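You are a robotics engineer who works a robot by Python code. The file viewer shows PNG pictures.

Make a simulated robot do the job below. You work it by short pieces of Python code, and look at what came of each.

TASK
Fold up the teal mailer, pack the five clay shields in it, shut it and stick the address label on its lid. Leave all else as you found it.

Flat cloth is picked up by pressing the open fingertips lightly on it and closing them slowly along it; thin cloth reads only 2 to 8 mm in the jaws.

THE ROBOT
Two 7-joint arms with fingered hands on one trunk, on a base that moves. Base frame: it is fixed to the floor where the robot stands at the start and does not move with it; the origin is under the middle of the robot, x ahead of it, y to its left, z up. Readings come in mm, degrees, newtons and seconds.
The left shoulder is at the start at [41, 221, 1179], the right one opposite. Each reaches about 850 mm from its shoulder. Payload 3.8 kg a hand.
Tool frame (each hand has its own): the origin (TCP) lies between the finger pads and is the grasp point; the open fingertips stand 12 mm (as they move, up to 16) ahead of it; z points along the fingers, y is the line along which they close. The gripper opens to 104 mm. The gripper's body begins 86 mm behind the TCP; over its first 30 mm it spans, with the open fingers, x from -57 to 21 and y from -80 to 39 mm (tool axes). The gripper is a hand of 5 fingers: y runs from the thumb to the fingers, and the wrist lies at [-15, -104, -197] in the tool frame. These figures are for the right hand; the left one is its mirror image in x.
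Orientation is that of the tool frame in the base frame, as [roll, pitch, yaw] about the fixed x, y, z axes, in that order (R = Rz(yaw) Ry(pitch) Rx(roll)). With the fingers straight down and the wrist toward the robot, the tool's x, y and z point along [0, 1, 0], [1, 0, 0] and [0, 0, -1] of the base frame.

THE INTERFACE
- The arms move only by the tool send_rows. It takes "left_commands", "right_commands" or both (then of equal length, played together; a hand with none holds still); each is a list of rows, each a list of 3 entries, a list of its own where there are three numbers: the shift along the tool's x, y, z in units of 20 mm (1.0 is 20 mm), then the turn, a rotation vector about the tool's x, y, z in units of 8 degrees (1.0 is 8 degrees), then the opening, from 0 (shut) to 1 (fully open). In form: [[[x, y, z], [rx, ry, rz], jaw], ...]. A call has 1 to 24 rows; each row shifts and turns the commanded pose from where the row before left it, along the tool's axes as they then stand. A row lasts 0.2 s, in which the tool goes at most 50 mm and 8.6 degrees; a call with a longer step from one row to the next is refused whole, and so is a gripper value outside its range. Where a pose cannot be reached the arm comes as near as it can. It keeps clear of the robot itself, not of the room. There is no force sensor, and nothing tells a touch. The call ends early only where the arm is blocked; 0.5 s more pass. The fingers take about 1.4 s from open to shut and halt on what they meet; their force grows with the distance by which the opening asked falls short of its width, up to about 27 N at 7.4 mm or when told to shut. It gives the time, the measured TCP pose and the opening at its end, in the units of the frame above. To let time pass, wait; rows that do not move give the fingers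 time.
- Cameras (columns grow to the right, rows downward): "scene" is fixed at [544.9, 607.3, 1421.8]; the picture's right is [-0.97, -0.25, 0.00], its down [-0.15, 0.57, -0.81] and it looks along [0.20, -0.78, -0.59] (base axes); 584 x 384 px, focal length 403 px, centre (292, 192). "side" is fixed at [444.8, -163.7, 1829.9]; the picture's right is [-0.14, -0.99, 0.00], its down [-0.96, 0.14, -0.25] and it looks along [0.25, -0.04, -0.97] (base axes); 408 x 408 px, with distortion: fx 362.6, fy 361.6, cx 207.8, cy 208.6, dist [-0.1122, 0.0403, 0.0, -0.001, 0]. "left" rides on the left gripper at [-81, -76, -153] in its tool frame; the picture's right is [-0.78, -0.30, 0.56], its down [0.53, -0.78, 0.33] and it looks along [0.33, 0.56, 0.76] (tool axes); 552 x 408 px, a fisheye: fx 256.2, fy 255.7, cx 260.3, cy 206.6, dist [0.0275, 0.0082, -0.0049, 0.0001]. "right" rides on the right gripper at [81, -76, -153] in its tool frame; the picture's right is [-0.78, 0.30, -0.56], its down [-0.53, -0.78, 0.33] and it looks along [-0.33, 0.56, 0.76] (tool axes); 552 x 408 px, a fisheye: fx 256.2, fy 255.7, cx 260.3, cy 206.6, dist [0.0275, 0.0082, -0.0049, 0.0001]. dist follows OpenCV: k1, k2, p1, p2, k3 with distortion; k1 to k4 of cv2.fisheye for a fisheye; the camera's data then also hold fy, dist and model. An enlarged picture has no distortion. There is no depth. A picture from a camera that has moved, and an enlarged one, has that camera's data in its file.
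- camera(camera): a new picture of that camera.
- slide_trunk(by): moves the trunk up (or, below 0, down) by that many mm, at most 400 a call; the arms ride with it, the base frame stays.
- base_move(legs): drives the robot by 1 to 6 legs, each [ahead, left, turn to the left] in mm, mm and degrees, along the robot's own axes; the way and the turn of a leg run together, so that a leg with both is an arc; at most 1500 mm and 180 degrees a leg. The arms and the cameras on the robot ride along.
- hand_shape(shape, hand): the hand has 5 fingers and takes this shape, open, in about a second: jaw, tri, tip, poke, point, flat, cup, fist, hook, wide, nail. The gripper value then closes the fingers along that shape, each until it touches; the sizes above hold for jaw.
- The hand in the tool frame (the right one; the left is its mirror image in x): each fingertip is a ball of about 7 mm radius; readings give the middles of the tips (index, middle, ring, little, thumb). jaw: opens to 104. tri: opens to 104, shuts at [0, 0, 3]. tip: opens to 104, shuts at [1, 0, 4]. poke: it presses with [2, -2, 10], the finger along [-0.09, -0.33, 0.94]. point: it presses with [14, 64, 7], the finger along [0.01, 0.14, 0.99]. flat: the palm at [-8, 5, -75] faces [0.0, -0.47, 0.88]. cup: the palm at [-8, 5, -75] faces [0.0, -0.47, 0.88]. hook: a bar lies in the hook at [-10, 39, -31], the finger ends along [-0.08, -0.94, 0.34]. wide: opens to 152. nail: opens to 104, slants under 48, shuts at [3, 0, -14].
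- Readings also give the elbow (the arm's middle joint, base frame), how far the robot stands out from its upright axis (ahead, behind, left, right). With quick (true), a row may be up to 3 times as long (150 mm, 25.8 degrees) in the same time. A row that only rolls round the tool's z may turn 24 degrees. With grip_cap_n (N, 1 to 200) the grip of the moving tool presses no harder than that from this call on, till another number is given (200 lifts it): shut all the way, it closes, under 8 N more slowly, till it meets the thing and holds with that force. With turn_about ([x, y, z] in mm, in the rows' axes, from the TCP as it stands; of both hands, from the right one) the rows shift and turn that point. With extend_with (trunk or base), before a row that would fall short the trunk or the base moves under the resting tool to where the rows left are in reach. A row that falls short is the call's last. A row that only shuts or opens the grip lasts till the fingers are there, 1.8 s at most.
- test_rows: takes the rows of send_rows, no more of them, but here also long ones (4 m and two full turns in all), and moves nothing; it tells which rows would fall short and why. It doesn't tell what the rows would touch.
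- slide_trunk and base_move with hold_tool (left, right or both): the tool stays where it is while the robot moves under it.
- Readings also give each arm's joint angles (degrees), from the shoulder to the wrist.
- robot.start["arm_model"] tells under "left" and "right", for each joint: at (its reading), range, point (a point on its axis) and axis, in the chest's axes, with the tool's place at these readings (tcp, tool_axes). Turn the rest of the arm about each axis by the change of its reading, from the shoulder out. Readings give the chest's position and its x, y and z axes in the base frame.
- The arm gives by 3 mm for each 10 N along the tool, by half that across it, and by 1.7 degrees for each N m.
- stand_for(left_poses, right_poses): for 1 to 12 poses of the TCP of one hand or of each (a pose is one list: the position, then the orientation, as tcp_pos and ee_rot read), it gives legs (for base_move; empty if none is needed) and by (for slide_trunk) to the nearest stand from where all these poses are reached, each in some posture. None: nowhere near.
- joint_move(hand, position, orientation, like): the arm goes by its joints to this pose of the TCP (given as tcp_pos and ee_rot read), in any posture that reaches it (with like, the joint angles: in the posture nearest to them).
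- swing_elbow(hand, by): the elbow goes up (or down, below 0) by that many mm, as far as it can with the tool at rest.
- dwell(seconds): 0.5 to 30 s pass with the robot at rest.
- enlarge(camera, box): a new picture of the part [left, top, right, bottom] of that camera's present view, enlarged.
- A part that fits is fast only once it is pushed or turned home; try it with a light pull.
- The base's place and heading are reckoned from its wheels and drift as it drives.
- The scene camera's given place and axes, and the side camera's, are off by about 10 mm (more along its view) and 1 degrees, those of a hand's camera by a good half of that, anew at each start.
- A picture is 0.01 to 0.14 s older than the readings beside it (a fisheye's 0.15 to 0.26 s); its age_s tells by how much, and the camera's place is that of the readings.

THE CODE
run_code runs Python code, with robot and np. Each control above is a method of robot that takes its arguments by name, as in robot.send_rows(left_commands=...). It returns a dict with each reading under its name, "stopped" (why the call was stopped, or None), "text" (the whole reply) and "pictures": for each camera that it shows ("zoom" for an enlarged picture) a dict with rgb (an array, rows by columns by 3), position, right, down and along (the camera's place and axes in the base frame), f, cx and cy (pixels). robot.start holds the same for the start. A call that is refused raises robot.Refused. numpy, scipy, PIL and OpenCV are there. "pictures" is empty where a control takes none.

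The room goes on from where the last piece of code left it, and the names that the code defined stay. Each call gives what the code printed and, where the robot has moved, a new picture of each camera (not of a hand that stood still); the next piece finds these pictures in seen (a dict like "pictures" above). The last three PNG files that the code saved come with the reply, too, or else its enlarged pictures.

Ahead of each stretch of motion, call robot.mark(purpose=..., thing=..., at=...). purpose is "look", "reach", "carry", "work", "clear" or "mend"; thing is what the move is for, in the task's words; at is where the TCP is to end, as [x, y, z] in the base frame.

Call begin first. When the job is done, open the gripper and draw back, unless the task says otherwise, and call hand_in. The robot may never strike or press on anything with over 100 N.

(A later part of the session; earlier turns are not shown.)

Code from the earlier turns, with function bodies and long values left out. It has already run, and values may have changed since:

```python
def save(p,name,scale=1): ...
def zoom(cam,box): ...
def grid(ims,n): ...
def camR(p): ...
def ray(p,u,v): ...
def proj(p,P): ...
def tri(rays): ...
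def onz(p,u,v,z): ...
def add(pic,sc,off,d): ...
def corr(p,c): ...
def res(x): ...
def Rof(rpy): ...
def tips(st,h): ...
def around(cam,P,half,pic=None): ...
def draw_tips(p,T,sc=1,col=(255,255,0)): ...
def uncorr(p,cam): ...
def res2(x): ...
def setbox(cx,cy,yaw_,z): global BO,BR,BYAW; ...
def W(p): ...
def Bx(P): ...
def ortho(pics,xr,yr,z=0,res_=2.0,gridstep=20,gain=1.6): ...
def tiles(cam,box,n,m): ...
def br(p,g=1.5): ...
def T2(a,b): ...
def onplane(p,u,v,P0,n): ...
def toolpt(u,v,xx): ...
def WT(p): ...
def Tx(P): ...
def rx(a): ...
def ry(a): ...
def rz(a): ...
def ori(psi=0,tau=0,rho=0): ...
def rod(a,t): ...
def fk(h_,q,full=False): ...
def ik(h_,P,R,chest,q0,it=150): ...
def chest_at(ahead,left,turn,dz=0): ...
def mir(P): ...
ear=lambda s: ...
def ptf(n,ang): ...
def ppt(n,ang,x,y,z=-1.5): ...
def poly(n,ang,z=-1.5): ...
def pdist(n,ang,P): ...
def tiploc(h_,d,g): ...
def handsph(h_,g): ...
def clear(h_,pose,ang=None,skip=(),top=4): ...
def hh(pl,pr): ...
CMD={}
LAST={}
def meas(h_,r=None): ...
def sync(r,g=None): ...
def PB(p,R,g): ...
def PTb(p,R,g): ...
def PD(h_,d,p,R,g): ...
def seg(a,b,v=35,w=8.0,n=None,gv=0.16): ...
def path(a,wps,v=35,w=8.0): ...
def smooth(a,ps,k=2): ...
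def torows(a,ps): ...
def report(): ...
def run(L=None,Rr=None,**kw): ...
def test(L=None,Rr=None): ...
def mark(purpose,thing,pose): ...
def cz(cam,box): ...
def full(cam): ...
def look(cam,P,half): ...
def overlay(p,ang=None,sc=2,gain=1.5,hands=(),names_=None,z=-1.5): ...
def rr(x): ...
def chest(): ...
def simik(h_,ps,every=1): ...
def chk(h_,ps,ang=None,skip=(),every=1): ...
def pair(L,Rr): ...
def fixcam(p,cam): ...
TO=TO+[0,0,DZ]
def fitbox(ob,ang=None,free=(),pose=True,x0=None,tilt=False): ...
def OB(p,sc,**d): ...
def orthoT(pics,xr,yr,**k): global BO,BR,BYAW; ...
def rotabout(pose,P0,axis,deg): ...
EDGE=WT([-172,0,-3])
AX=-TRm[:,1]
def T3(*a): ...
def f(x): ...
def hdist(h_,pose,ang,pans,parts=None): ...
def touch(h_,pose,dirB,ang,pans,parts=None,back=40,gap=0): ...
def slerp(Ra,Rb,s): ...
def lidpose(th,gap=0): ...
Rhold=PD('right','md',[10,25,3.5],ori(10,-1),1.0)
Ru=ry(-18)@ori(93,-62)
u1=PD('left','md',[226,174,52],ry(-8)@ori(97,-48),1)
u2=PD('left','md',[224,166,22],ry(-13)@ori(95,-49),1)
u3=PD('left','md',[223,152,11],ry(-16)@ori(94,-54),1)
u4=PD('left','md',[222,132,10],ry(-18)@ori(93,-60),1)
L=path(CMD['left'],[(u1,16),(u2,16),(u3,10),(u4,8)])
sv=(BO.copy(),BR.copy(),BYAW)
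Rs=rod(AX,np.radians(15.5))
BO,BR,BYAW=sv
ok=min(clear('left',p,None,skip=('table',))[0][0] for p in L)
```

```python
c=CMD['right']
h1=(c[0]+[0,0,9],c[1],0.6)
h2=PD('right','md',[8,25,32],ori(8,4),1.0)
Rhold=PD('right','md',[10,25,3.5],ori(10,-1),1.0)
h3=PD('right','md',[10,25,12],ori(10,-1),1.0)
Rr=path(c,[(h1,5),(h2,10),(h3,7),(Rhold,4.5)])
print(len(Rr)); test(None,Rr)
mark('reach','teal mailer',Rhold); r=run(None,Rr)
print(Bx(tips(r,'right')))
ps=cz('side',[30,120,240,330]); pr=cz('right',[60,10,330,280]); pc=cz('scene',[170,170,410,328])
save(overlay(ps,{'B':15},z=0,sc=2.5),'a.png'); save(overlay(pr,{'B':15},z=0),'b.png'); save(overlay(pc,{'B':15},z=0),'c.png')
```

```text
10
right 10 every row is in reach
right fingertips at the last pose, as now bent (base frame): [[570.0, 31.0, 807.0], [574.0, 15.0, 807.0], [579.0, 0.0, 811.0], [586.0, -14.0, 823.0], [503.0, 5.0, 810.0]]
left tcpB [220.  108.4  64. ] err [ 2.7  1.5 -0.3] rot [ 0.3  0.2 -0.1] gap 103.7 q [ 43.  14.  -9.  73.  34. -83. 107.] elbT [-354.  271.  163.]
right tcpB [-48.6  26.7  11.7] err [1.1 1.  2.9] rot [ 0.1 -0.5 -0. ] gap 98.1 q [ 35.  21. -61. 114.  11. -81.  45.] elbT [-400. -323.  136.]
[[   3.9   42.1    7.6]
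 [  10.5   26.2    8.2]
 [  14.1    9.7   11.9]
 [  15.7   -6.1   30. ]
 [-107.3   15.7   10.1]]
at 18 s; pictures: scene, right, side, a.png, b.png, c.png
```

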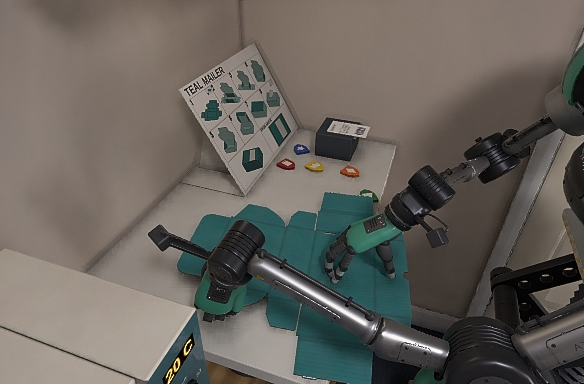

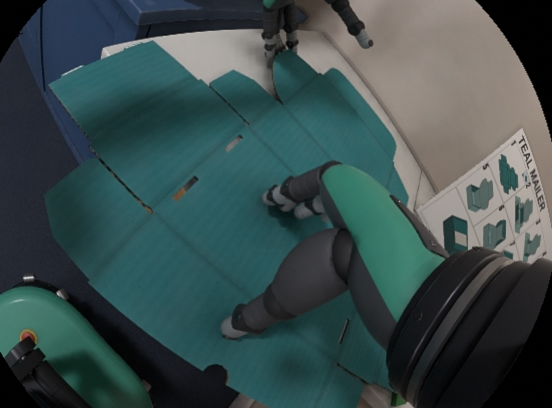

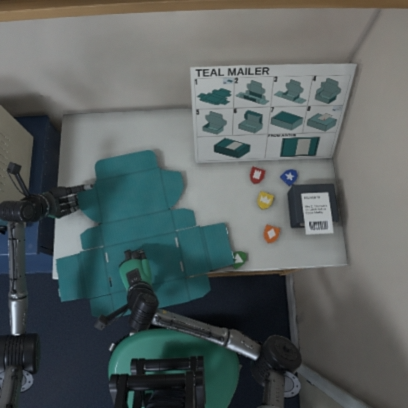

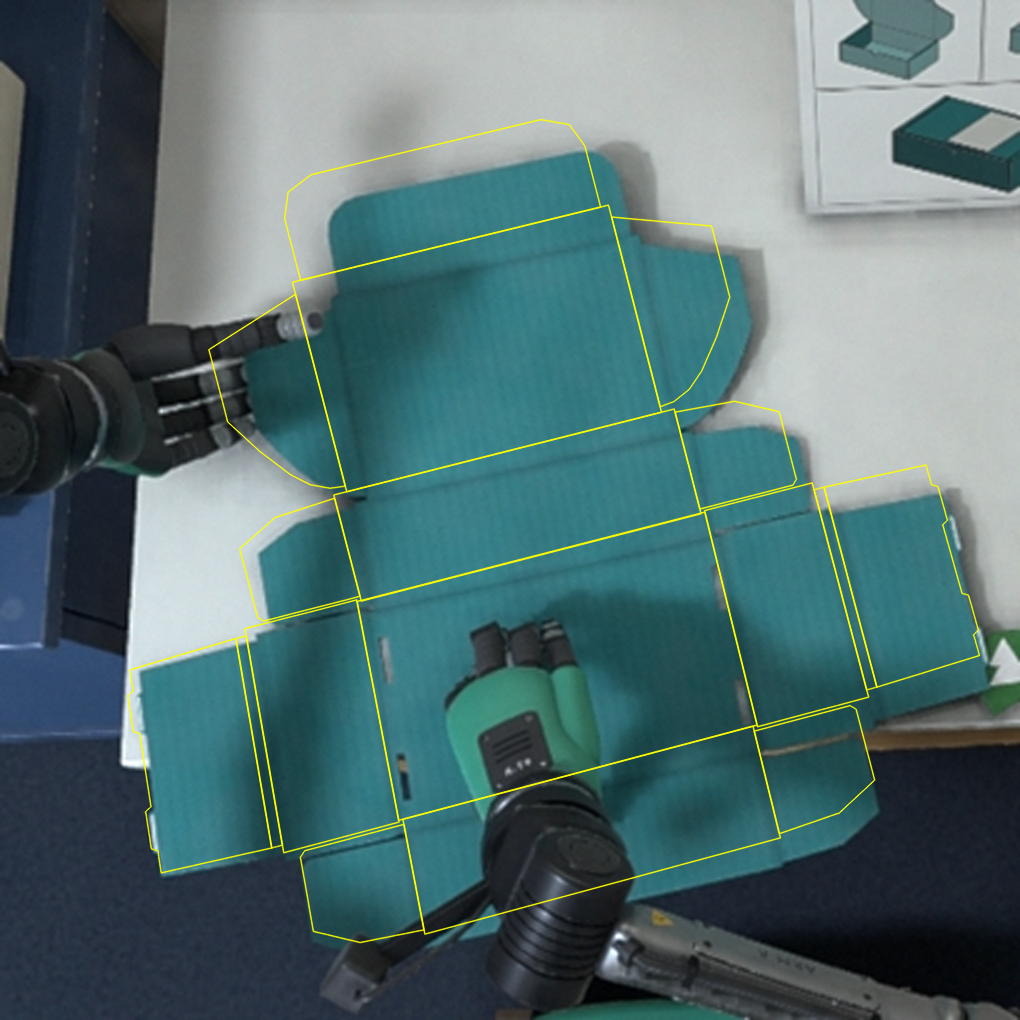

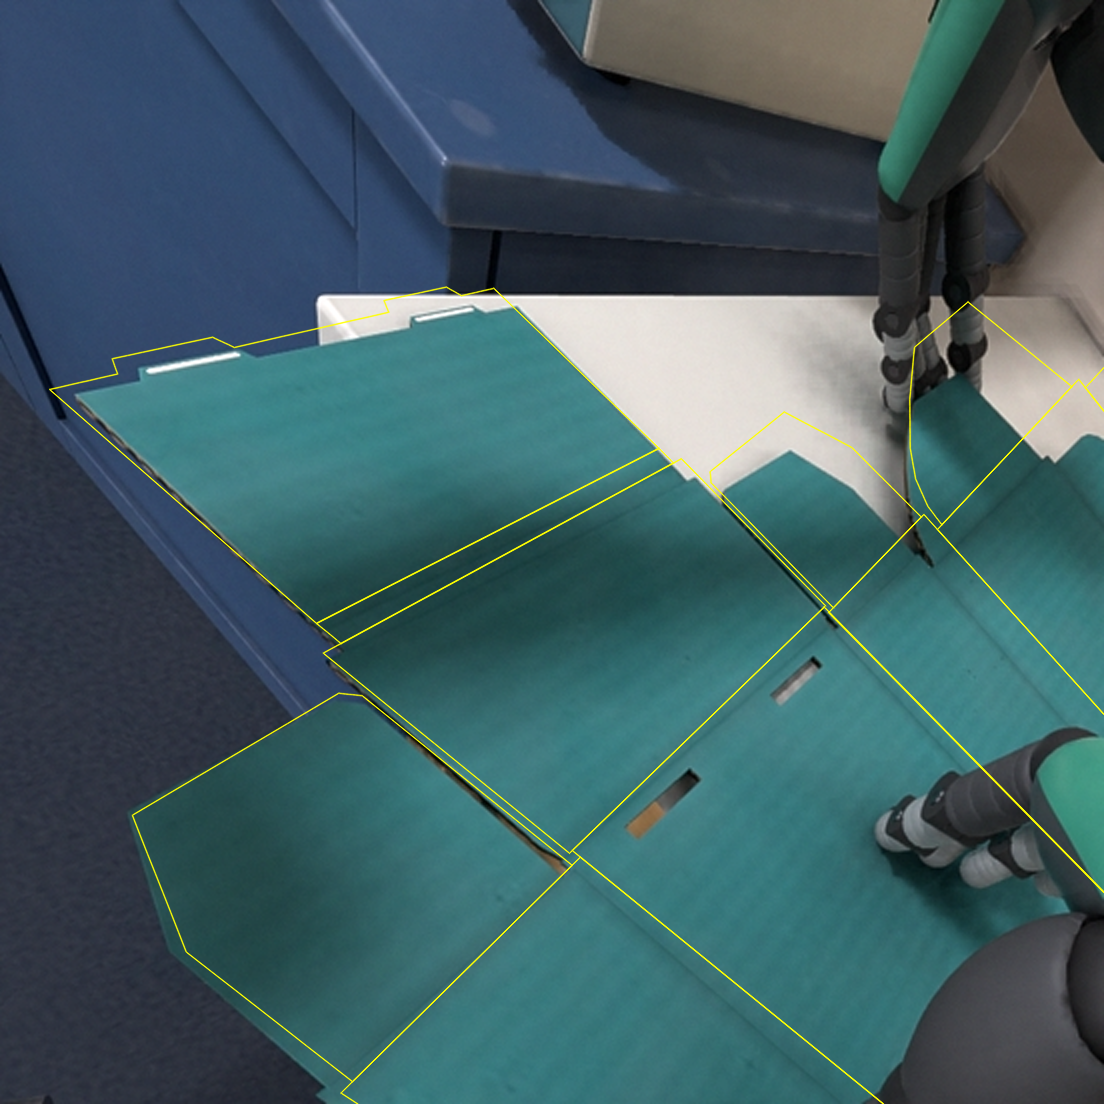

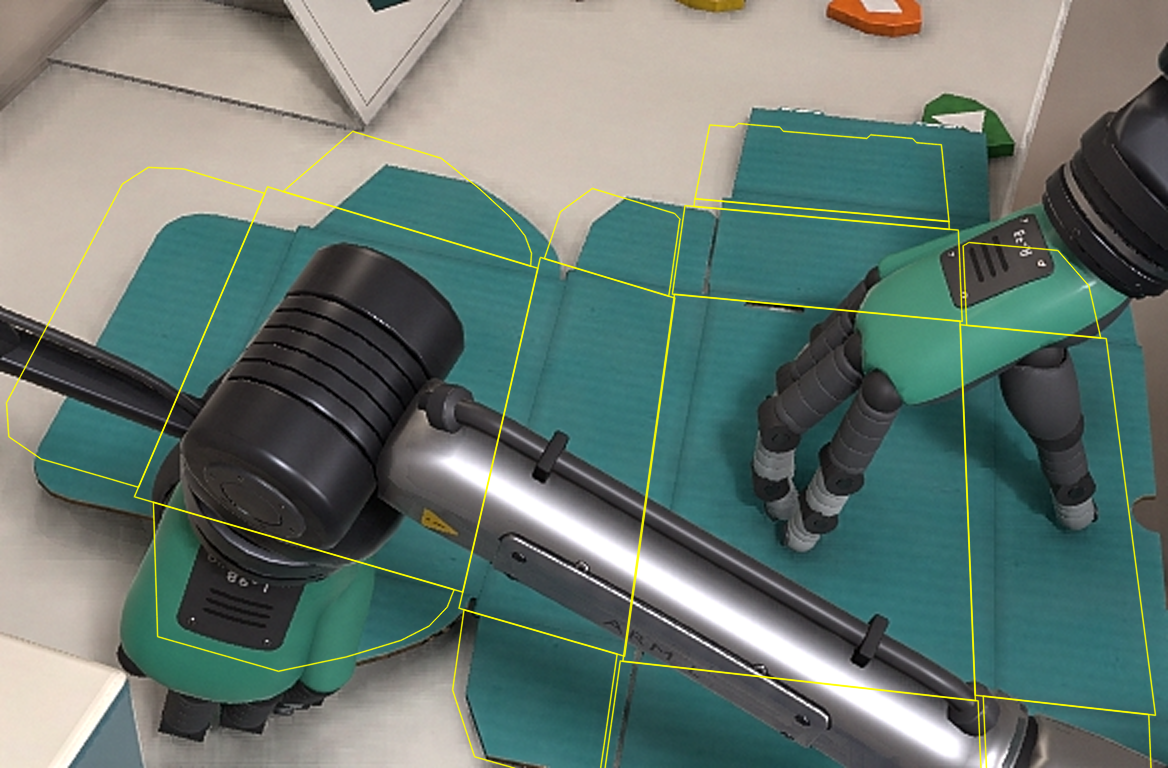

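```python
ob=OB(ps,2.5,iRB=(941,493),iLB=(140,672),iLF=(164,877),wL=(246,359),wR=(738,256),eRF=(878,812),eRB=(797,437),eLB=(259,553),sRF=(742,703),sRB=(719,586),sLB=(386,660),sLF=(404,776))+OB(pr,2,sLB=(797,680),sLF=(662,803),wL=(963,374),eLB=(790,451),iLF=(76,396),iLB=(516,307),eLF=(128,812))+OB(pc,2,wR=(387,166),iRB=(752,108),eRB=(629,197))
x,ANG=fitbox(ob,{'B':6,'oR':3},free=('B','oR','wL')); setbox(x[0],x[1],x[2],TO[2])
Rw,tw=ptf('wL',ANG); print((Bx(tips(LAST['r'],'left'))-tw)@Rw); print(Bx(tips(LAST['r'],'right')))
save(overlay(look('right',W([215,150,15]),22),ANG,z=0,hands=('left',)),'a.png')
save(orthoT([look('side',WT([-130,-250,0]),35)],(-200,-60),(-340,-180),z=5,res_=5,gridstep=10,gain=1.3),'b.png')
```

```text
centre T [-134.4    1.1   -0. ] yawT 9.62 pitch -0.0 {'B': 4.6, 'oR': 3.9, 'wL': 7.9} res [ 2.1 -0.2  0.1 -2.9 -0.7 -2.8 -0.2 -3.3  2.   0.2  0.8 -0.5  1.3 -0.   0.1 -1.6  0.4 -1.6  0.6  0.   0.9 -1.6  0.3 -1.1 -0.3  1.1 -0.3  1.6 -2.2 -1.  -0.7
 -0.5 -4.5 -0.7 -1.8 -0.7 -4.3  1.6 -0.4  0.2  0.2 -0.  -1.1 -0.9]
[[245.8 149.3  -5.7]
 [229.2 146.5  -9.8]
 [213.1 148.5 -13.5]
 [193.4 163.   -6.5]
 [222.7 103.9 100.4]]
[[ 12.7  46.    7.6]
 [ 19.9  30.4   8.2]
 [ 24.3  14.1  11.9]
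 [ 26.6  -1.6  30. ]
 [-97.3  14.8  10.1]]
at 18 s; pictures: a.png, b.png
```

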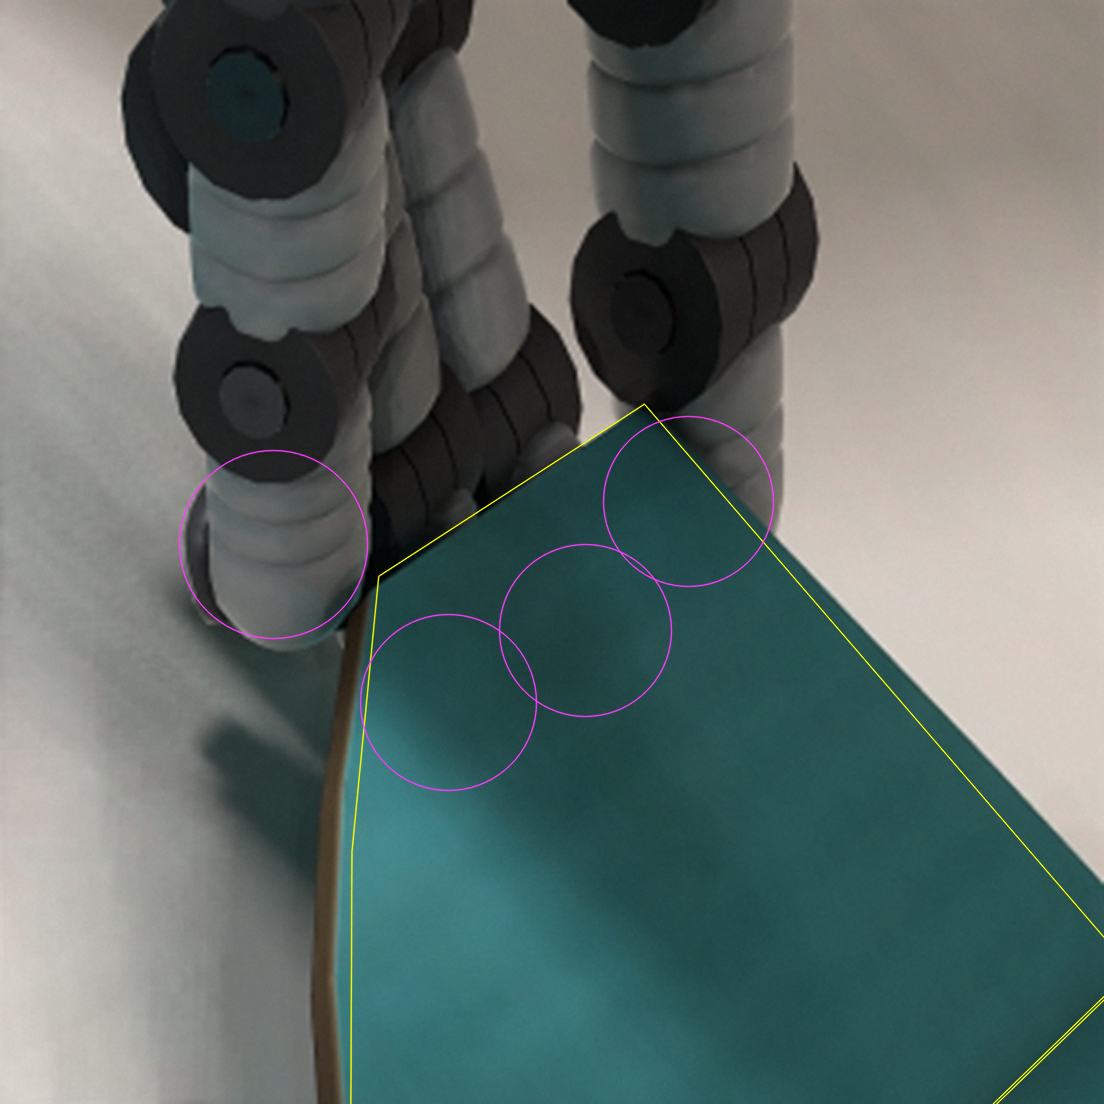

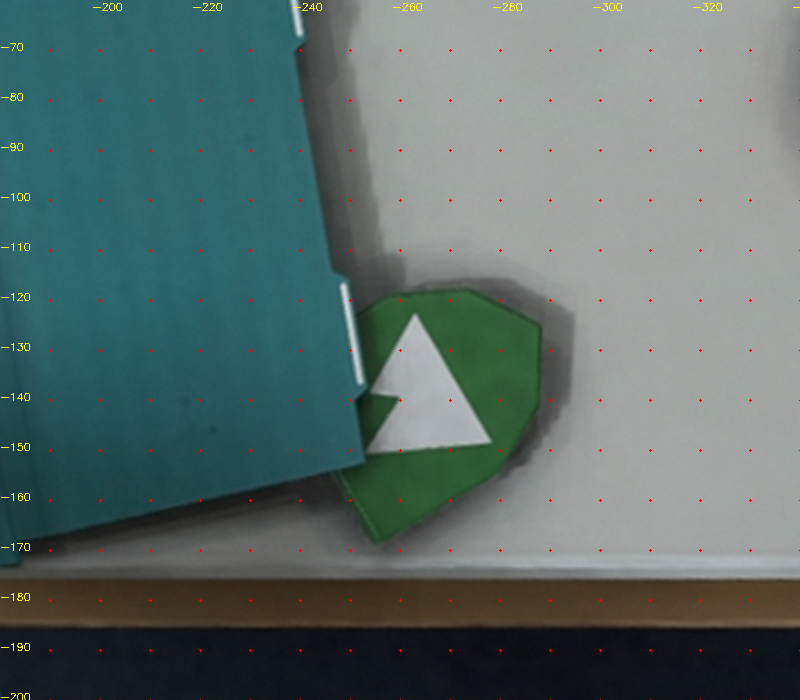

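```python
def lidpose(th,gap=0):
    phi=np.interp(th,[5,12,40,112,125],[18,20,42,95,102]); sl=np.interp(th,[8,45],[60,74]); R=ry(-phi)@ori(94,-sl); a={'B':th,'wL':12,'lid':2}; n=ptf('lid',a)[0][:,2]
    g=1-0.3*np.clip((th-40)/50,0,1); yy=np.interp(th,[5,25],[140,124])
    return touch('left',PD('left','md',ppt('wL',a,226,yy,-12),R,g),n,a,['wL','lid'],('ix2','md2','rg2','lt2'),back=20,gap=gap)
L=[lidpose(t) for t in (6,8,11,15,20,26,32,38,44,50,56,61)]
for t,p in zip((6,8,11,15,20,26,32,38,44,50,56,61),L): print(t,np.round(Bx(p[0]+p[1]@tiploc('left','md',p[2]))),clear('left',p,{'B':t,'wL':12,'lid':2},top=3))
print(Bx(CMD['left'][0]+CMD['left'][1]@tiploc('left','md',1)))
test(L)
```

```text
6 [226. 140.  13.] [(0.0, 'wL', 'lt2'), (4.6, 'table', 'rg2'), (34.4, 'lid', 'md2')]
8 [225. 139.  15.] [(0.0, 'wL', 'lt2'), (7.2, 'table', 'rg2'), (33.3, 'lid', 'md2')]
11 [225. 137.  20.] [(0.0, 'wL', 'lt2'), (11.4, 'table', 'rg2'), (32.0, 'lid', 'md2')]
15 [224. 133.  27.] [(-0.1, 'wL', 'lt1'), (18.0, 'table', 'rg2'), (30.4, 'lid', 'md2')]
20 [222. 130.  39.] [(-1.8, 'wL', 'lt1'), (27.7, 'table', 'rg1'), (27.8, 'lid', 'md2')]
26 [217. 126.  55.] [(-3.2, 'wL', 'lt1'), (24.8, 'lid', 'md2'), (36.2, 'tk', 'ix2')]
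32 [210. 126.  70.] [(-2.7, 'wL', 'lt1'), (24.6, 'lid', 'md2'), (36.2, 'tk', 'ix2')]
38 [202. 126.  85.] [(-2.3, 'wL', 'lt1'), (24.3, 'lid', 'md2'), (36.2, 'tk', 'ix2')]
44 [191. 126.  99.] [(-1.9, 'wL', 'lt1'), (23.9, 'lid', 'md2'), (36.1, 'tk', 'ix2')]
50 [180. 126. 112.] [(-1.9, 'wL', 'lt1'), (24.1, 'lid', 'md2'), (36.4, 'tk', 'ix2')]
56 [168. 126. 123.] [(-1.9, 'wL', 'lt1'), (24.4, 'lid', 'md2'), (36.7, 'tk', 'ix2')]
61 [158. 126. 131.] [(-2.0, 'wL', 'lt1'), (24.6, 'lid', 'md2'), (37.0, 'tk', 'ix2')]
[226.6 145.4  10. ]
left 12 every row is in reach
left fingertips at the last pose, as now bent (base frame): [[743.0, 133.0, 945.0], [735.0, 130.0, 931.0], [724.0, 132.0, 917.0], [708.0, 148.0, 907.0], [648.0, 94.0, 1003.0]]
at 18 s; pictures: scene, right, side
```

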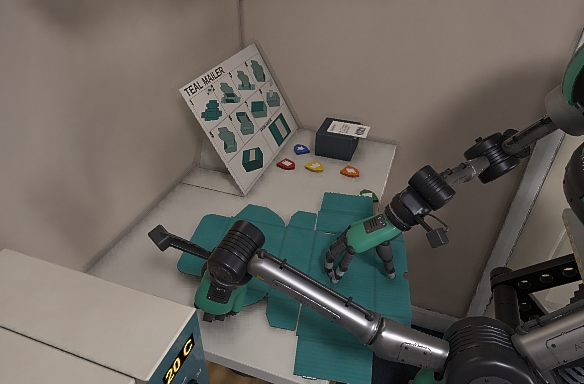

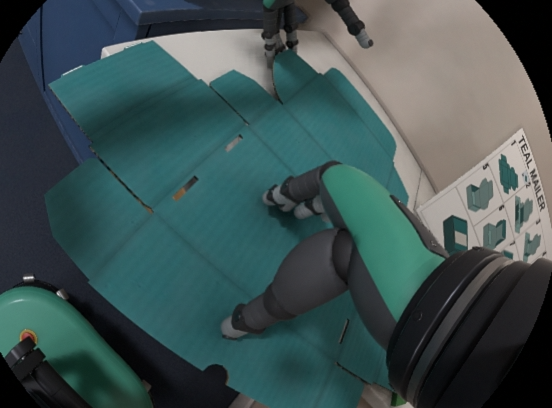

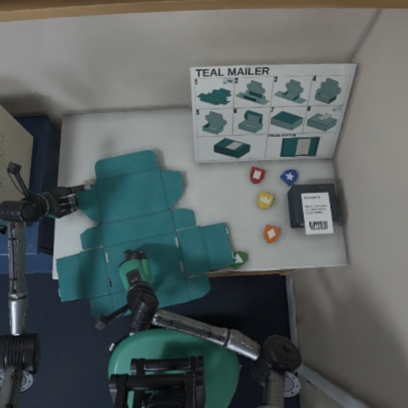

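```python
def lidpose(th,gap=0):
    phi=th+np.interp(th,[5,16,30,70,115],[13,25,22,3,-12]); sl=np.interp(th,[8,35],[60,74]); R=ry(-phi)@ori(93,-sl); a={'B':th,'wL':10,'lid':2}; n=ptf('lid',a)[0][:,2]
    g=1-0.3*np.clip((th-40)/50,0,1); yy=np.interp(th,[5,14,32],[146,144,125]); xx=np.interp(th,[5,16,40,80],[226,216,216,224])
    return touch('left',PD('left','md',ppt('wL',a,xx,yy,-12),R,g),n,a,['wL','lid'],('ix2','md2','rg2','lt2','lt1'),back=20,gap=gap)
TH=(6,8,11,14,18,22,27,32,38,44,50,56,61)
L=[lidpose(t) for t in TH]
for t,p in zip(TH,L):
    a={'B':t,'wL':10,'lid':2}; Rw,tw=ptf('wL',a)
    print(t,[np.round((Bx(p[0]+p[1]@tiploc('left',d,p[2]))-tw)@Rw) for d in ('ix','md','lt')],clear('left',p,a,top=3))
L=path(CMD['left'],L,v=30)
print(len(L)); test(L)
```

```text
6 [array([241., 148., -11.]), array([225., 145., -15.]), array([190., 164., -12.])] [(0.0, 'wL', 'ix2'), (4.8, 'table', 'rg2'), (40.6, 'lid', 'md2')]
8 [array([239., 148., -12.]), array([223., 145., -17.]), array([188., 163., -15.])] [(0.0, 'wL', 'ix2'), (6.9, 'table', 'rg2'), (40.4, 'lid', 'md2')]
11 [array([236., 147., -12.]), array([221., 144., -18.]), array([185., 162., -18.])] [(0.1, 'wL', 'ix2'), (11.0, 'table', 'rg1'), (39.9, 'lid', 'md2')]
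14 [array([233., 146., -12.]), array([218., 143., -18.]), array([183., 161., -22.])] [(0.0, 'wL', 'ix2'), (14.4, 'table', 'rg1'), (39.4, 'lid', 'md2')]
18 [array([231., 142., -12.]), array([216., 139., -19.]), array([181., 157., -24.])] [(0.1, 'wL', 'ix2'), (20.2, 'table', 'rg1'), (35.6, 'lid', 'md2')]
22 [array([231., 138., -12.]), array([216., 134., -18.]), array([181., 153., -24.])] [(0.0, 'wL', 'ix2'), (27.6, 'table', 'lt2'), (31.6, 'lid', 'md2')]
27 [array([232., 133., -11.]), array([216., 129., -18.]), array([182., 148., -23.])] [(-0.9, 'wL', 'ix1'), (26.7, 'lid', 'md2'), (34.9, 'eBL', 'lt1')]
32 [array([232., 128., -10.]), array([216., 124., -16.]), array([182., 143., -22.])] [(-2.4, 'wL', 'ix1'), (21.6, 'lid', 'md2'), (33.9, 'eBL', 'lt1')]
38 [array([232., 128., -10.]), array([216., 124., -15.]), array([182., 144., -20.])] [(-2.0, 'wL', 'ix1'), (21.2, 'lid', 'md2'), (35.2, 'eBL', 'lt1')]
44 [array([233., 128., -10.]), array([217., 125., -14.]), array([183., 144., -17.])] [(-1.5, 'wL', 'ix1'), (21.0, 'lid', 'md2'), (36.8, 'eBL', 'lt1')]
50 [array([234., 128., -10.]), array([218., 125., -13.]), array([184., 145., -15.])] [(-1.0, 'wL', 'ix1'), (20.8, 'lid', 'md2'), (38.3, 'tk', 'ix2')]
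56 [array([236., 127., -12.]), array([219., 124., -15.]), array([185., 144., -15.])] [(0.0, 'wL', 'lt2'), (21.2, 'lid', 'md2'), (37.6, 'tk', 'ix2')]
61 [array([237., 127., -15.]), array([220., 124., -17.]), array([187., 144., -16.])] [(0.1, 'wL', 'lt1'), (21.8, 'lid', 'md2'), (37.3, 'tk', 'ix2')]
13
left 13 every row is in reach
left fingertips at the last pose, as now bent (base frame): [[732.0, 133.0, 946.0], [726.0, 131.0, 931.0], [718.0, 133.0, 915.0], [704.0, 149.0, 903.0], [627.0, 93.0, 984.0]]
at 18 s; pictures: scene, side
```

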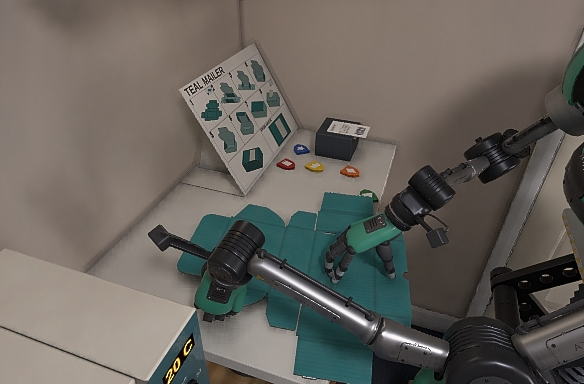

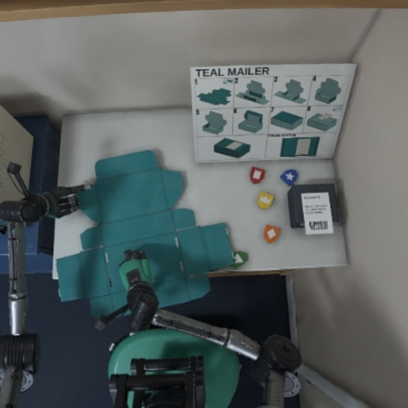

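```python
mark('work','teal mailer',L[-1]); r=run(L)
A_={'B':60,'wL':10,'lid':2,'oR':4}
ps=cz('side',[30,120,240,330]); pr=cz('right',[130,0,400,270]); pc=cz('scene',[170,140,410,298])
save(overlay(ps,A_,z=0,sc=2.5),'a.png'); save(overlay(pr,A_,z=0),'b.png'); save(overlay(pc,A_,z=0),'c.png')
```

```text
left tcpB [107.2 118.5 158.6] err [ 2.7  1.8 -0.2] rot [ 0.2 -0.3  0.1] gap 94.2 q [  2.  20.   2. 117.  52. -42.  76.] elbT [-539.  301.   98.]
right tcpB [-39.1  28.3  11.4] err [1.1 1.1 2.6] rot [ 0.  -0.5 -0.2] gap 103.2 q [ 35.  21. -61. 114.  11. -81.  45.] elbT [-396. -323.  134.]
at 22 s; pictures: scene, left, side, a.png, b.png, c.png
```

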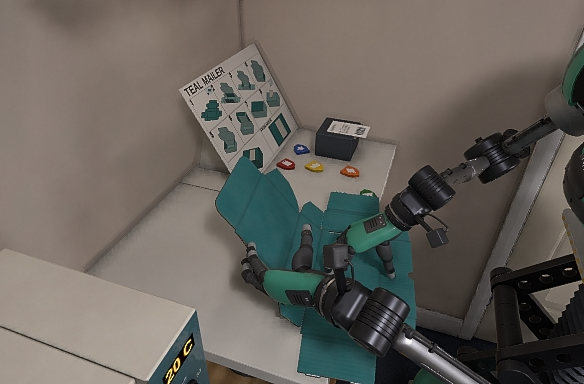

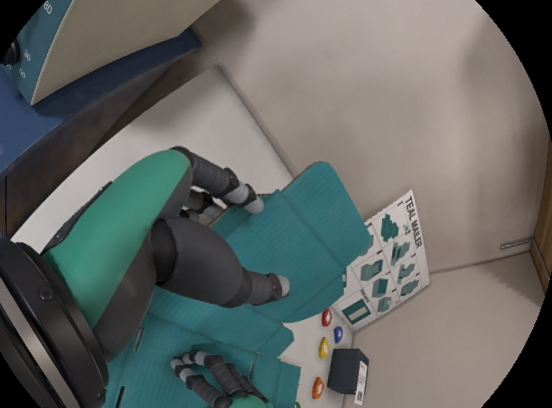

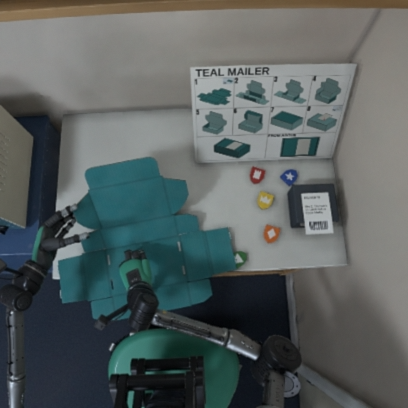

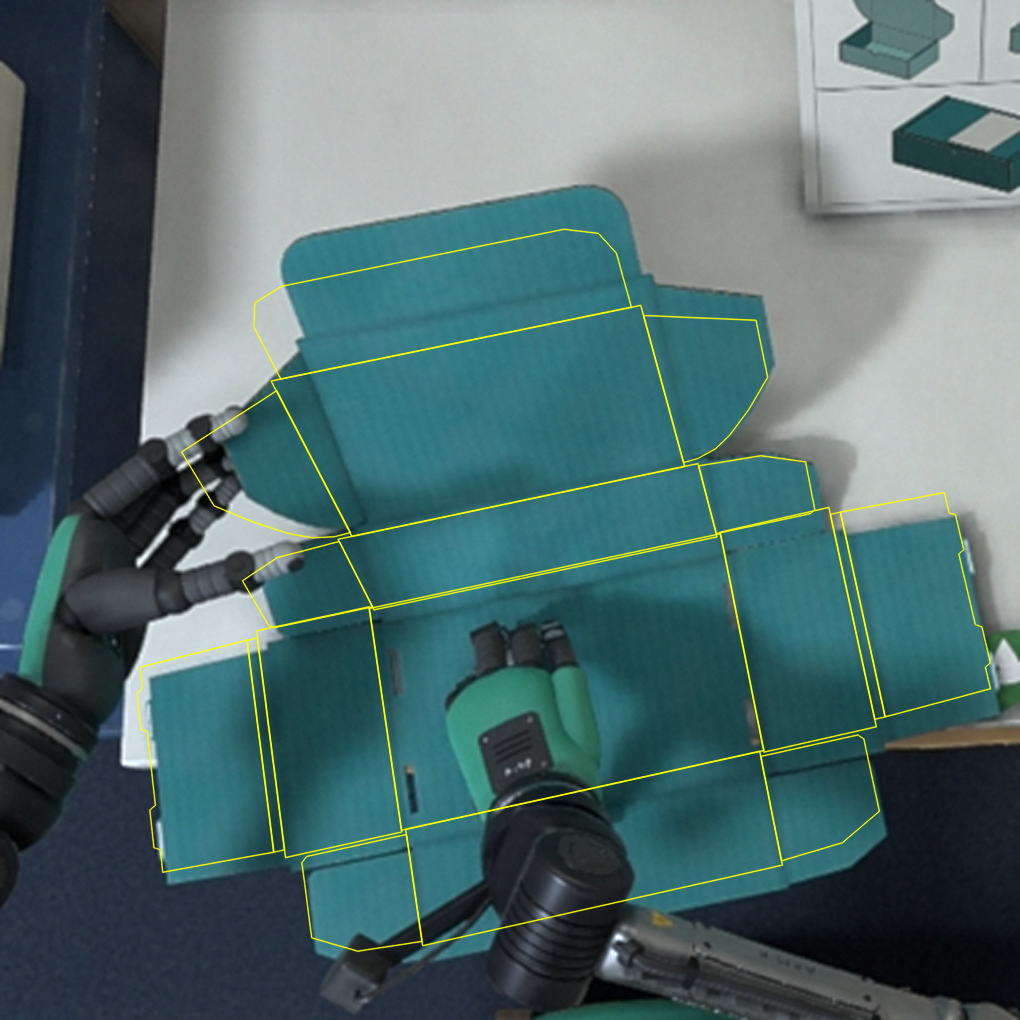

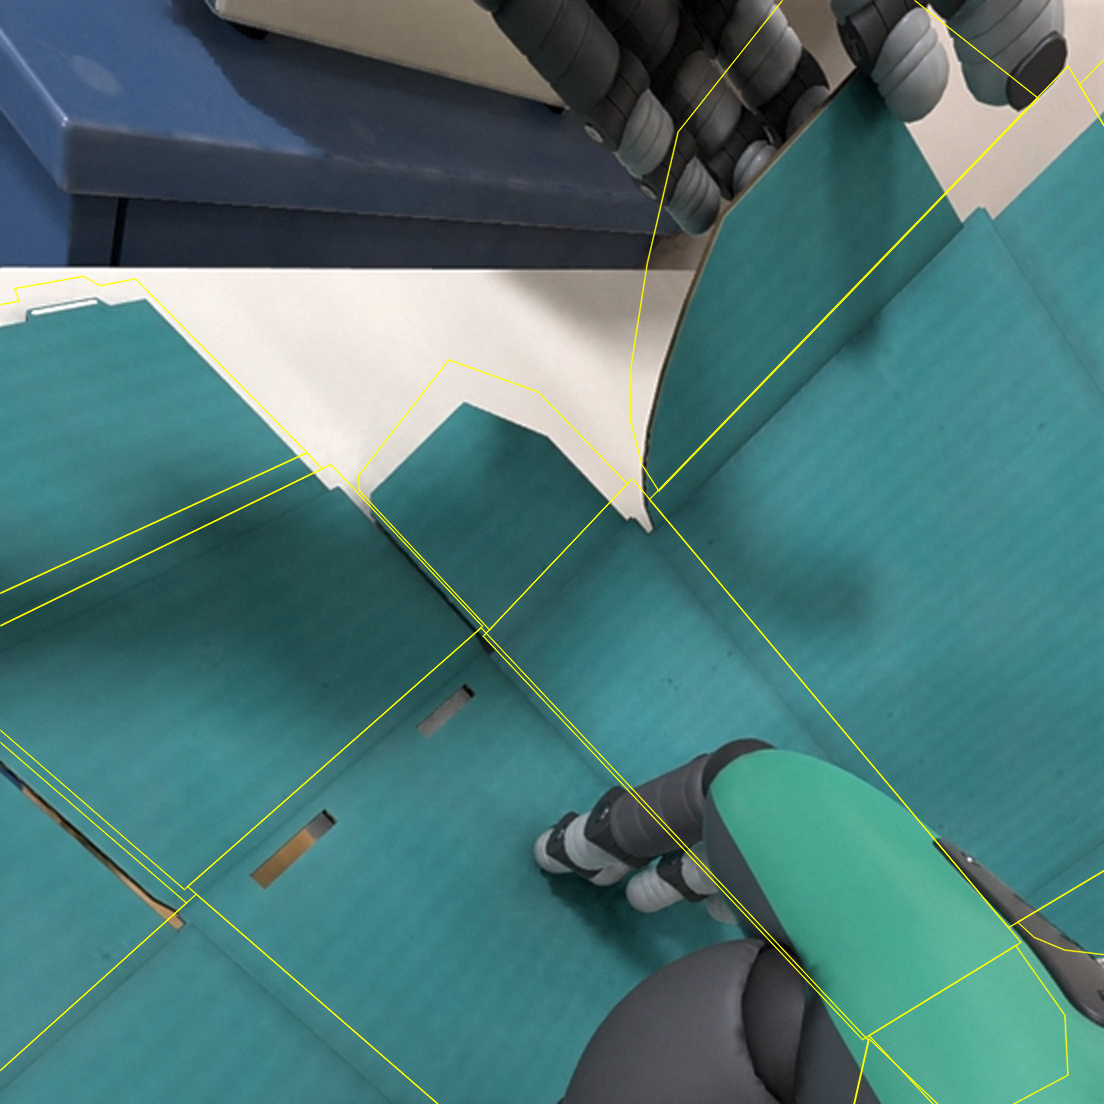

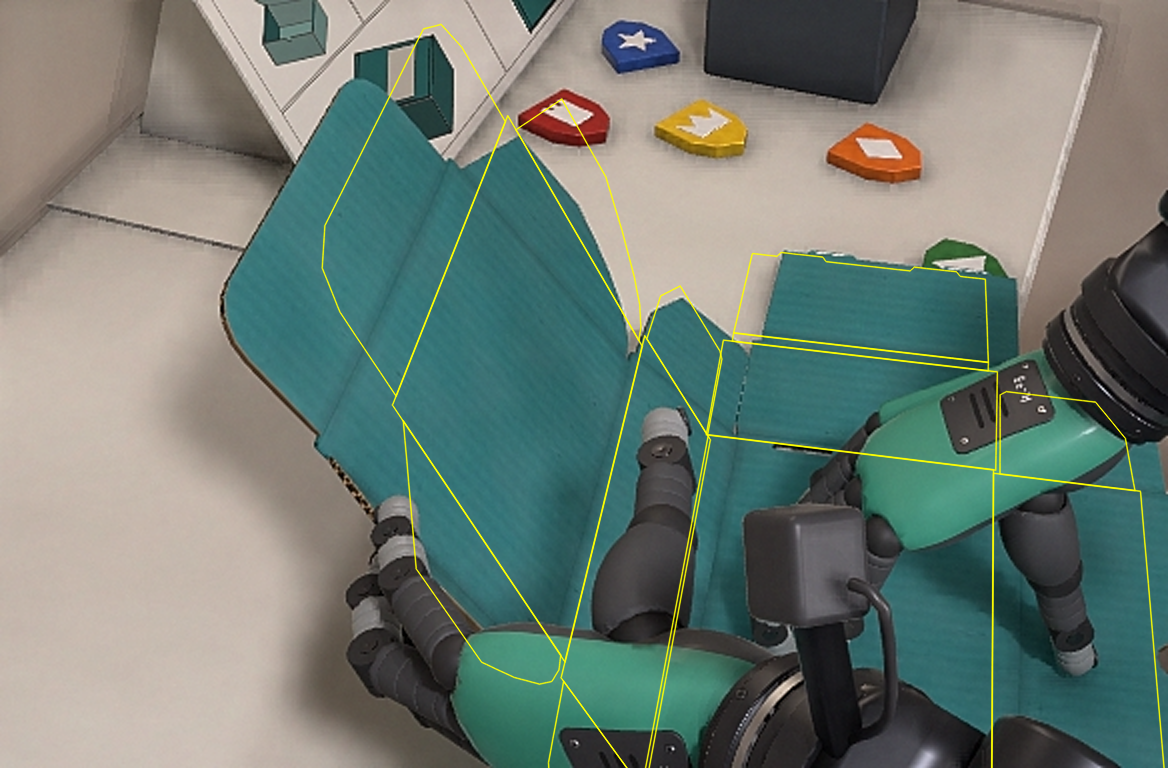

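```python
ob=OB(ps,2.5,iRB=(955,515),iLB=(150,678),iLF=(168,884),wR=(762,296),eRF=(887,834),sRF=(753,722),sRB=(731,606),sLB=(396,672),sLF=(412,789),lidL=(297,339),lidR=(652,275),iRF=(1000,713),fR=(789,888))+OB(pr,2,sLB=(446,711),sLF=(293,849),eLB=(464,402),iLB=(146,299),lidL=(983,207),wL2=(727,212))+OB(pc,2,wR=(520,135),iRB=(783,251),eRB=(681,297),lidL=(315,443),lidR=(452,159),iRF=(1017,278))
x,ANG=fitbox(ob,{'B':50,'oR':4,'wL':20},free=('B','lid','oR','wL','wR','eBL','eBR')); setbox(x[0],x[1],x[2],TO[2])
Rw,tw=ptf('wL',ANG); print((Bx(tips(LAST['r'],'left'))-tw)@Rw); print(Bx(tips(LAST['r'],'right')))
save(overlay(look('side',W(ppt('wL',ANG,215,150)),25),ANG,z=0,hands=('left',),sc=2.5),'a.png')
save(overlay(look('left',W(ppt('wL',ANG,215,150)),50),ANG,z=0,hands=('left',)),'b.png')
save(orthoT([look('side',WT([-130,-250,0]),35)],(-200,-60),(-340,-180),z=5,res_=5,gridstep=10,gain=1.3),'c.png')
```

```text
centre T [-144.3   -4.5    0. ] yawT 8.45 pitch -0.0 {'B': 40.4, 'lid': 10.0, 'oR': 4.3, 'wL': 41.7, 'wR': -0.7, 'eBL': -0.8, 'eBR': -1.2} res [ 2.   0.2 -0.1 -2.1  0.3 -1.8  1.5  0.2  0.   0.4 -0.6 -1.1  0.3 -0.7  0.7 -1.4  0.  -0.9 -0.2  0.3  0.5 -0.5  0.5  0.5 -0.2 -0.6 -1.3  0.5 -1.4  0.9 -2.2
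 -0.2 -3.3 -0.6 -2.1  0.1  0.1 -0.4 -0.4 -0.1  0.  -0.5  0.1  0.1  1.1 -0.   0.1 -1.  -0.4  0.2]
[[242.  148.1   0.4]
 [226.9 140.9 -14.1]
 [211.6 142.1 -14.3]
 [193.5 152.4 -23.4]
 [210.3 183.   80.5]]
[[ 22.4  50.2   7.3]
 [ 31.5  34.5   6.3]
 [ 34.6  18.5  11.6]
 [ 37.1   2.9  29.8]
 [-87.   17.1   9.8]]
at 22 s; pictures: a.png, b.png, c.png
```

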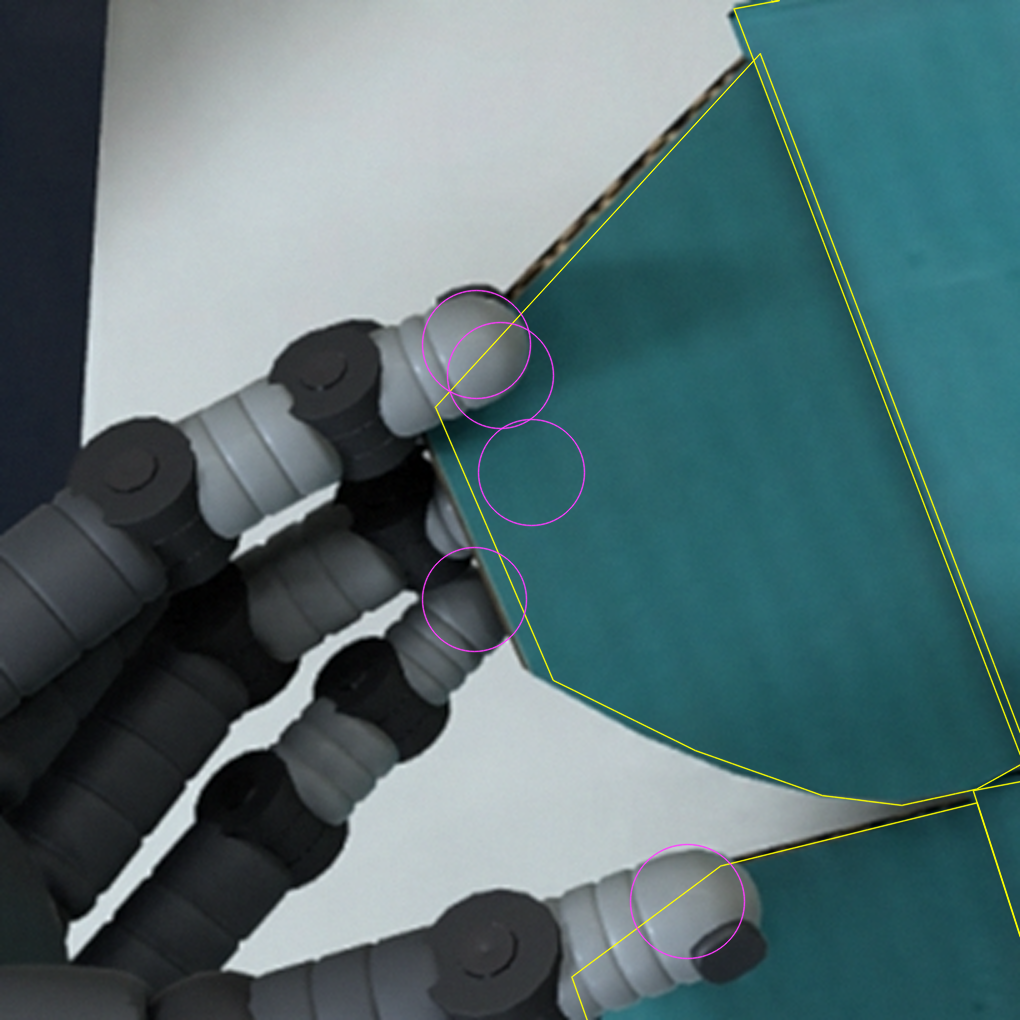

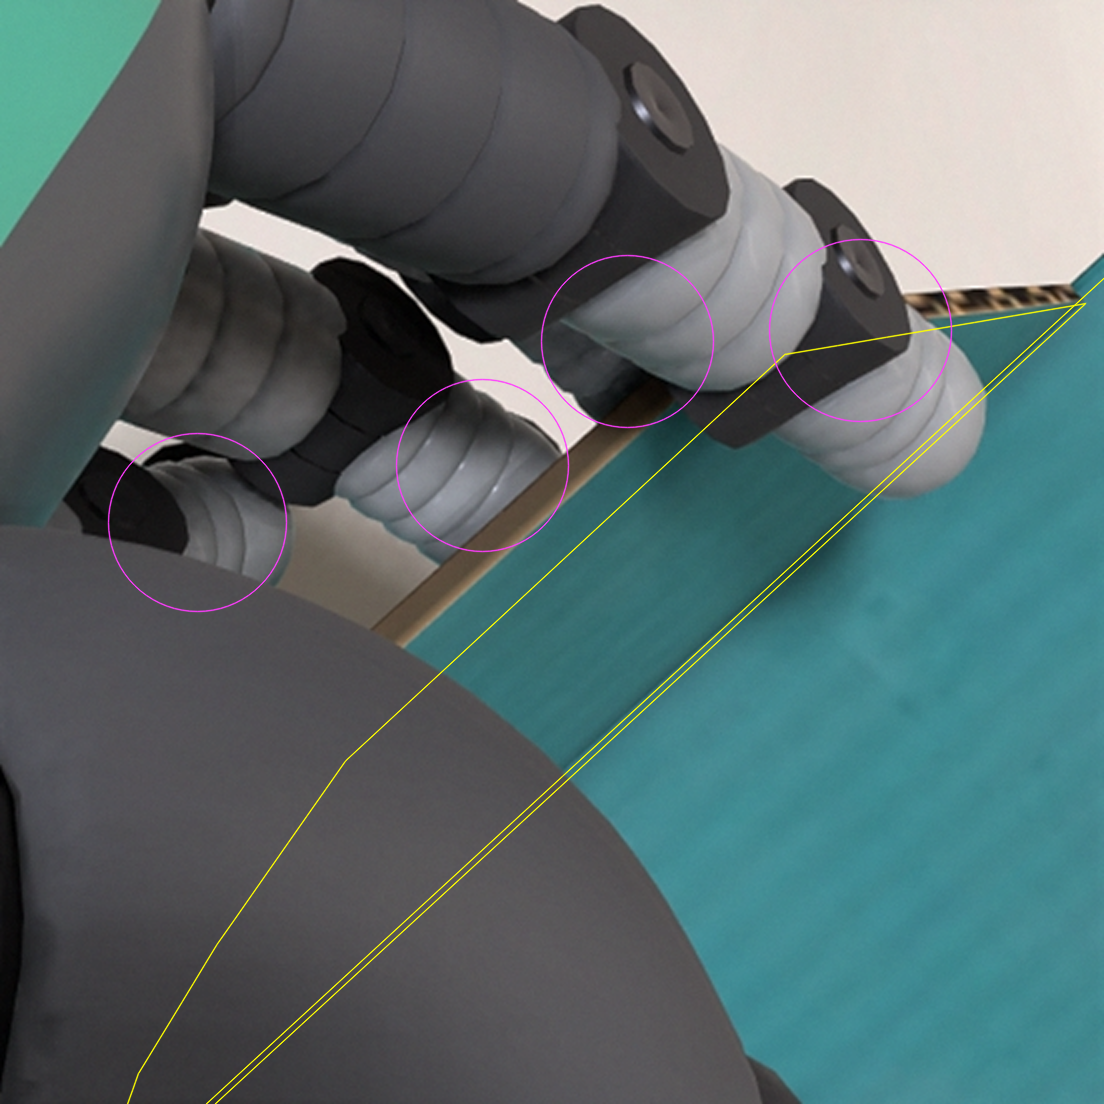

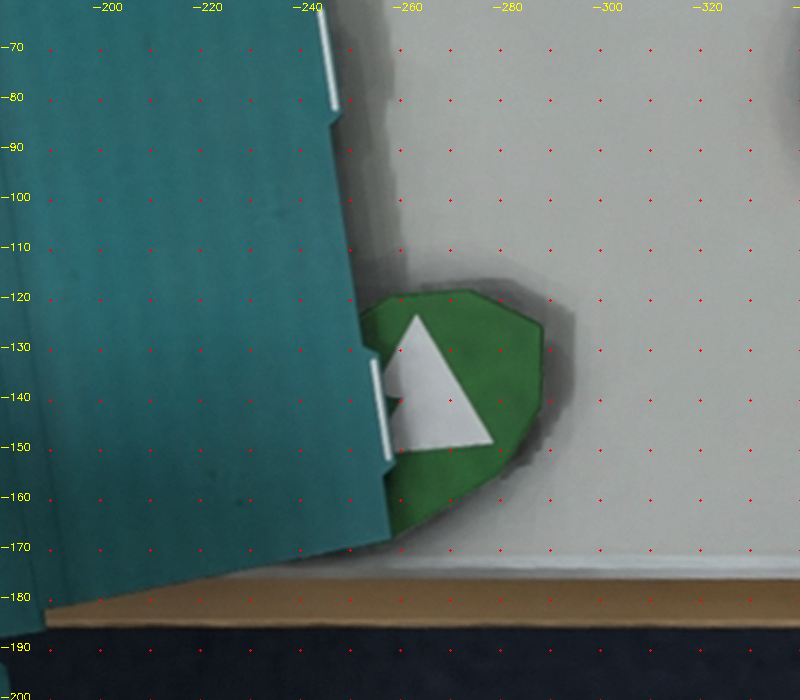

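```python
c=CMD['left']; BAX=-BR[:,1]; BC=W([67,0,-1.5])
Rh2=(CMD['right'][0]+[0,0,-2.5],CMD['right'][1],1.0)
Rm=(*meas('right'),1.0)
def lid2(d):
    g=np.interp(d,[0,40],[c[2],0.72]); p=rotabout(c,BC,BAX,d)
    return (p[0]+p[1]@(tiploc('left','md',c[2])-tiploc('left','md',g)),p[1],g)
for d in (0,20,40,55,62,68,72):
    a=dict(ANG); a['B']+=d; p=lid2(d)
    print(d,a['B'],clear('left',p,a,skip=('wL',),top=2),hh(p,Rm),clear('right',Rm,a,skip=('base','table','F'),top=2),'wr',np.round(Tx(p[0]+p[1]@[15,-104,-197])))
L=[lid2(d) for d in (3,8,14,20,26,32,38,44,50,55,59,62,64,65)]
simik('left',L,3); test(L)
```

```text
0 40.4 [(35.6, 'lid', 'rg2'), (49.9, 'tk', 'ix2')] (101.5, 'th2', 'palm') [(25.4, 'B', 'rg2'), (49.5, 'oL', 'ix2')] wr [-227.  266.  194.]
20 60.4 [(35.6, 'lid', 'rg2'), (49.8, 'tk', 'ix2')] (73.0, 'th2', 'palm') [(25.4, 'B', 'rg2'), (49.5, 'oL', 'ix2')] wr [-283.  259.  145.]
40 80.4 [(35.6, 'lid', 'rg2'), (49.6, 'tk', 'ix2')] (54.9, 'th2', 'palm') [(20.7, 'B', 'rg1'), (31.9, 'lid', 'rg0')] wr [-320.  254.   80.]
55 95.4 [(35.6, 'lid', 'rg2'), (35.7, 'iL', 'wrist')] (56.4, 'th2', 'cam') [(13.0, 'B', 'rg1'), (15.6, 'lid', 'rg0')] wr [-334.  252.   25.]
62 102.4 [(22.6, 'iL', 'palm'), (35.6, 'lid', 'rg2')] (62.7, 'th2', 'cam') [(7.0, 'B', 'rg0'), (7.9, 'lid', 'rg0')] wr [-335.  252.   -1.]
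68 108.4 [(10.8, 'iL', 'palm'), (32.1, 'sL', 'palm')] (67.2, 'th2', 'th0') [(0.6, 'B', 'rg0'), (1.3, 'lid', 'rg0')] wr [-334.  252.  -24.]
72 112.4 [(4.6, 'iL', 'palm'), (27.9, 'sL', 'palm')] (68.7, 'ix2', 'cam') [(-3.8, 'B', 'rg0'), (-3.6, 'lid', 'palm')] wr [-332.  252.  -39.]
0 [ -1.  22.   1. 119.  53. -37.  75.] 0 0 elb [-552.  311.  102.] wr [-237.  264.  188.]
3 [-12.  38.  -7. 122.  72.  -4.  56.] 0 0 elb [-590.  381.  146.] wr [-284.  258.  145.]
6 [ -7.  59. -30. 118.  61.  35.  62.] 0 0 elb [-558.  444.  208.] wr [-317.  255.   87.]
9 [ -2.  56. -41. 108.  46.  56.  60.] 0 0 elb [-551.  433.  194.] wr [-334.  252.   25.]
12 [ -2.  51. -43. 101.  37.  65.  60.] 0 0 elb [-552.  418.  175.] wr [-336.  252.   -9.]
13 [ -2.  51. -42. 100.  35.  66.  61.] 0 0 elb [-554.  415.  172.] wr [-335.  252.  -13.]
left 14 every row is in reach
left fingertips at the last pose, as now bent (base frame): [[541.0, 121.0, 954.0], [560.0, 124.0, 946.0], [568.0, 126.0, 932.0], [573.0, 140.0, 915.0], [477.0, 88.0, 885.0]]
at 22 s; pictures: scene, side
```

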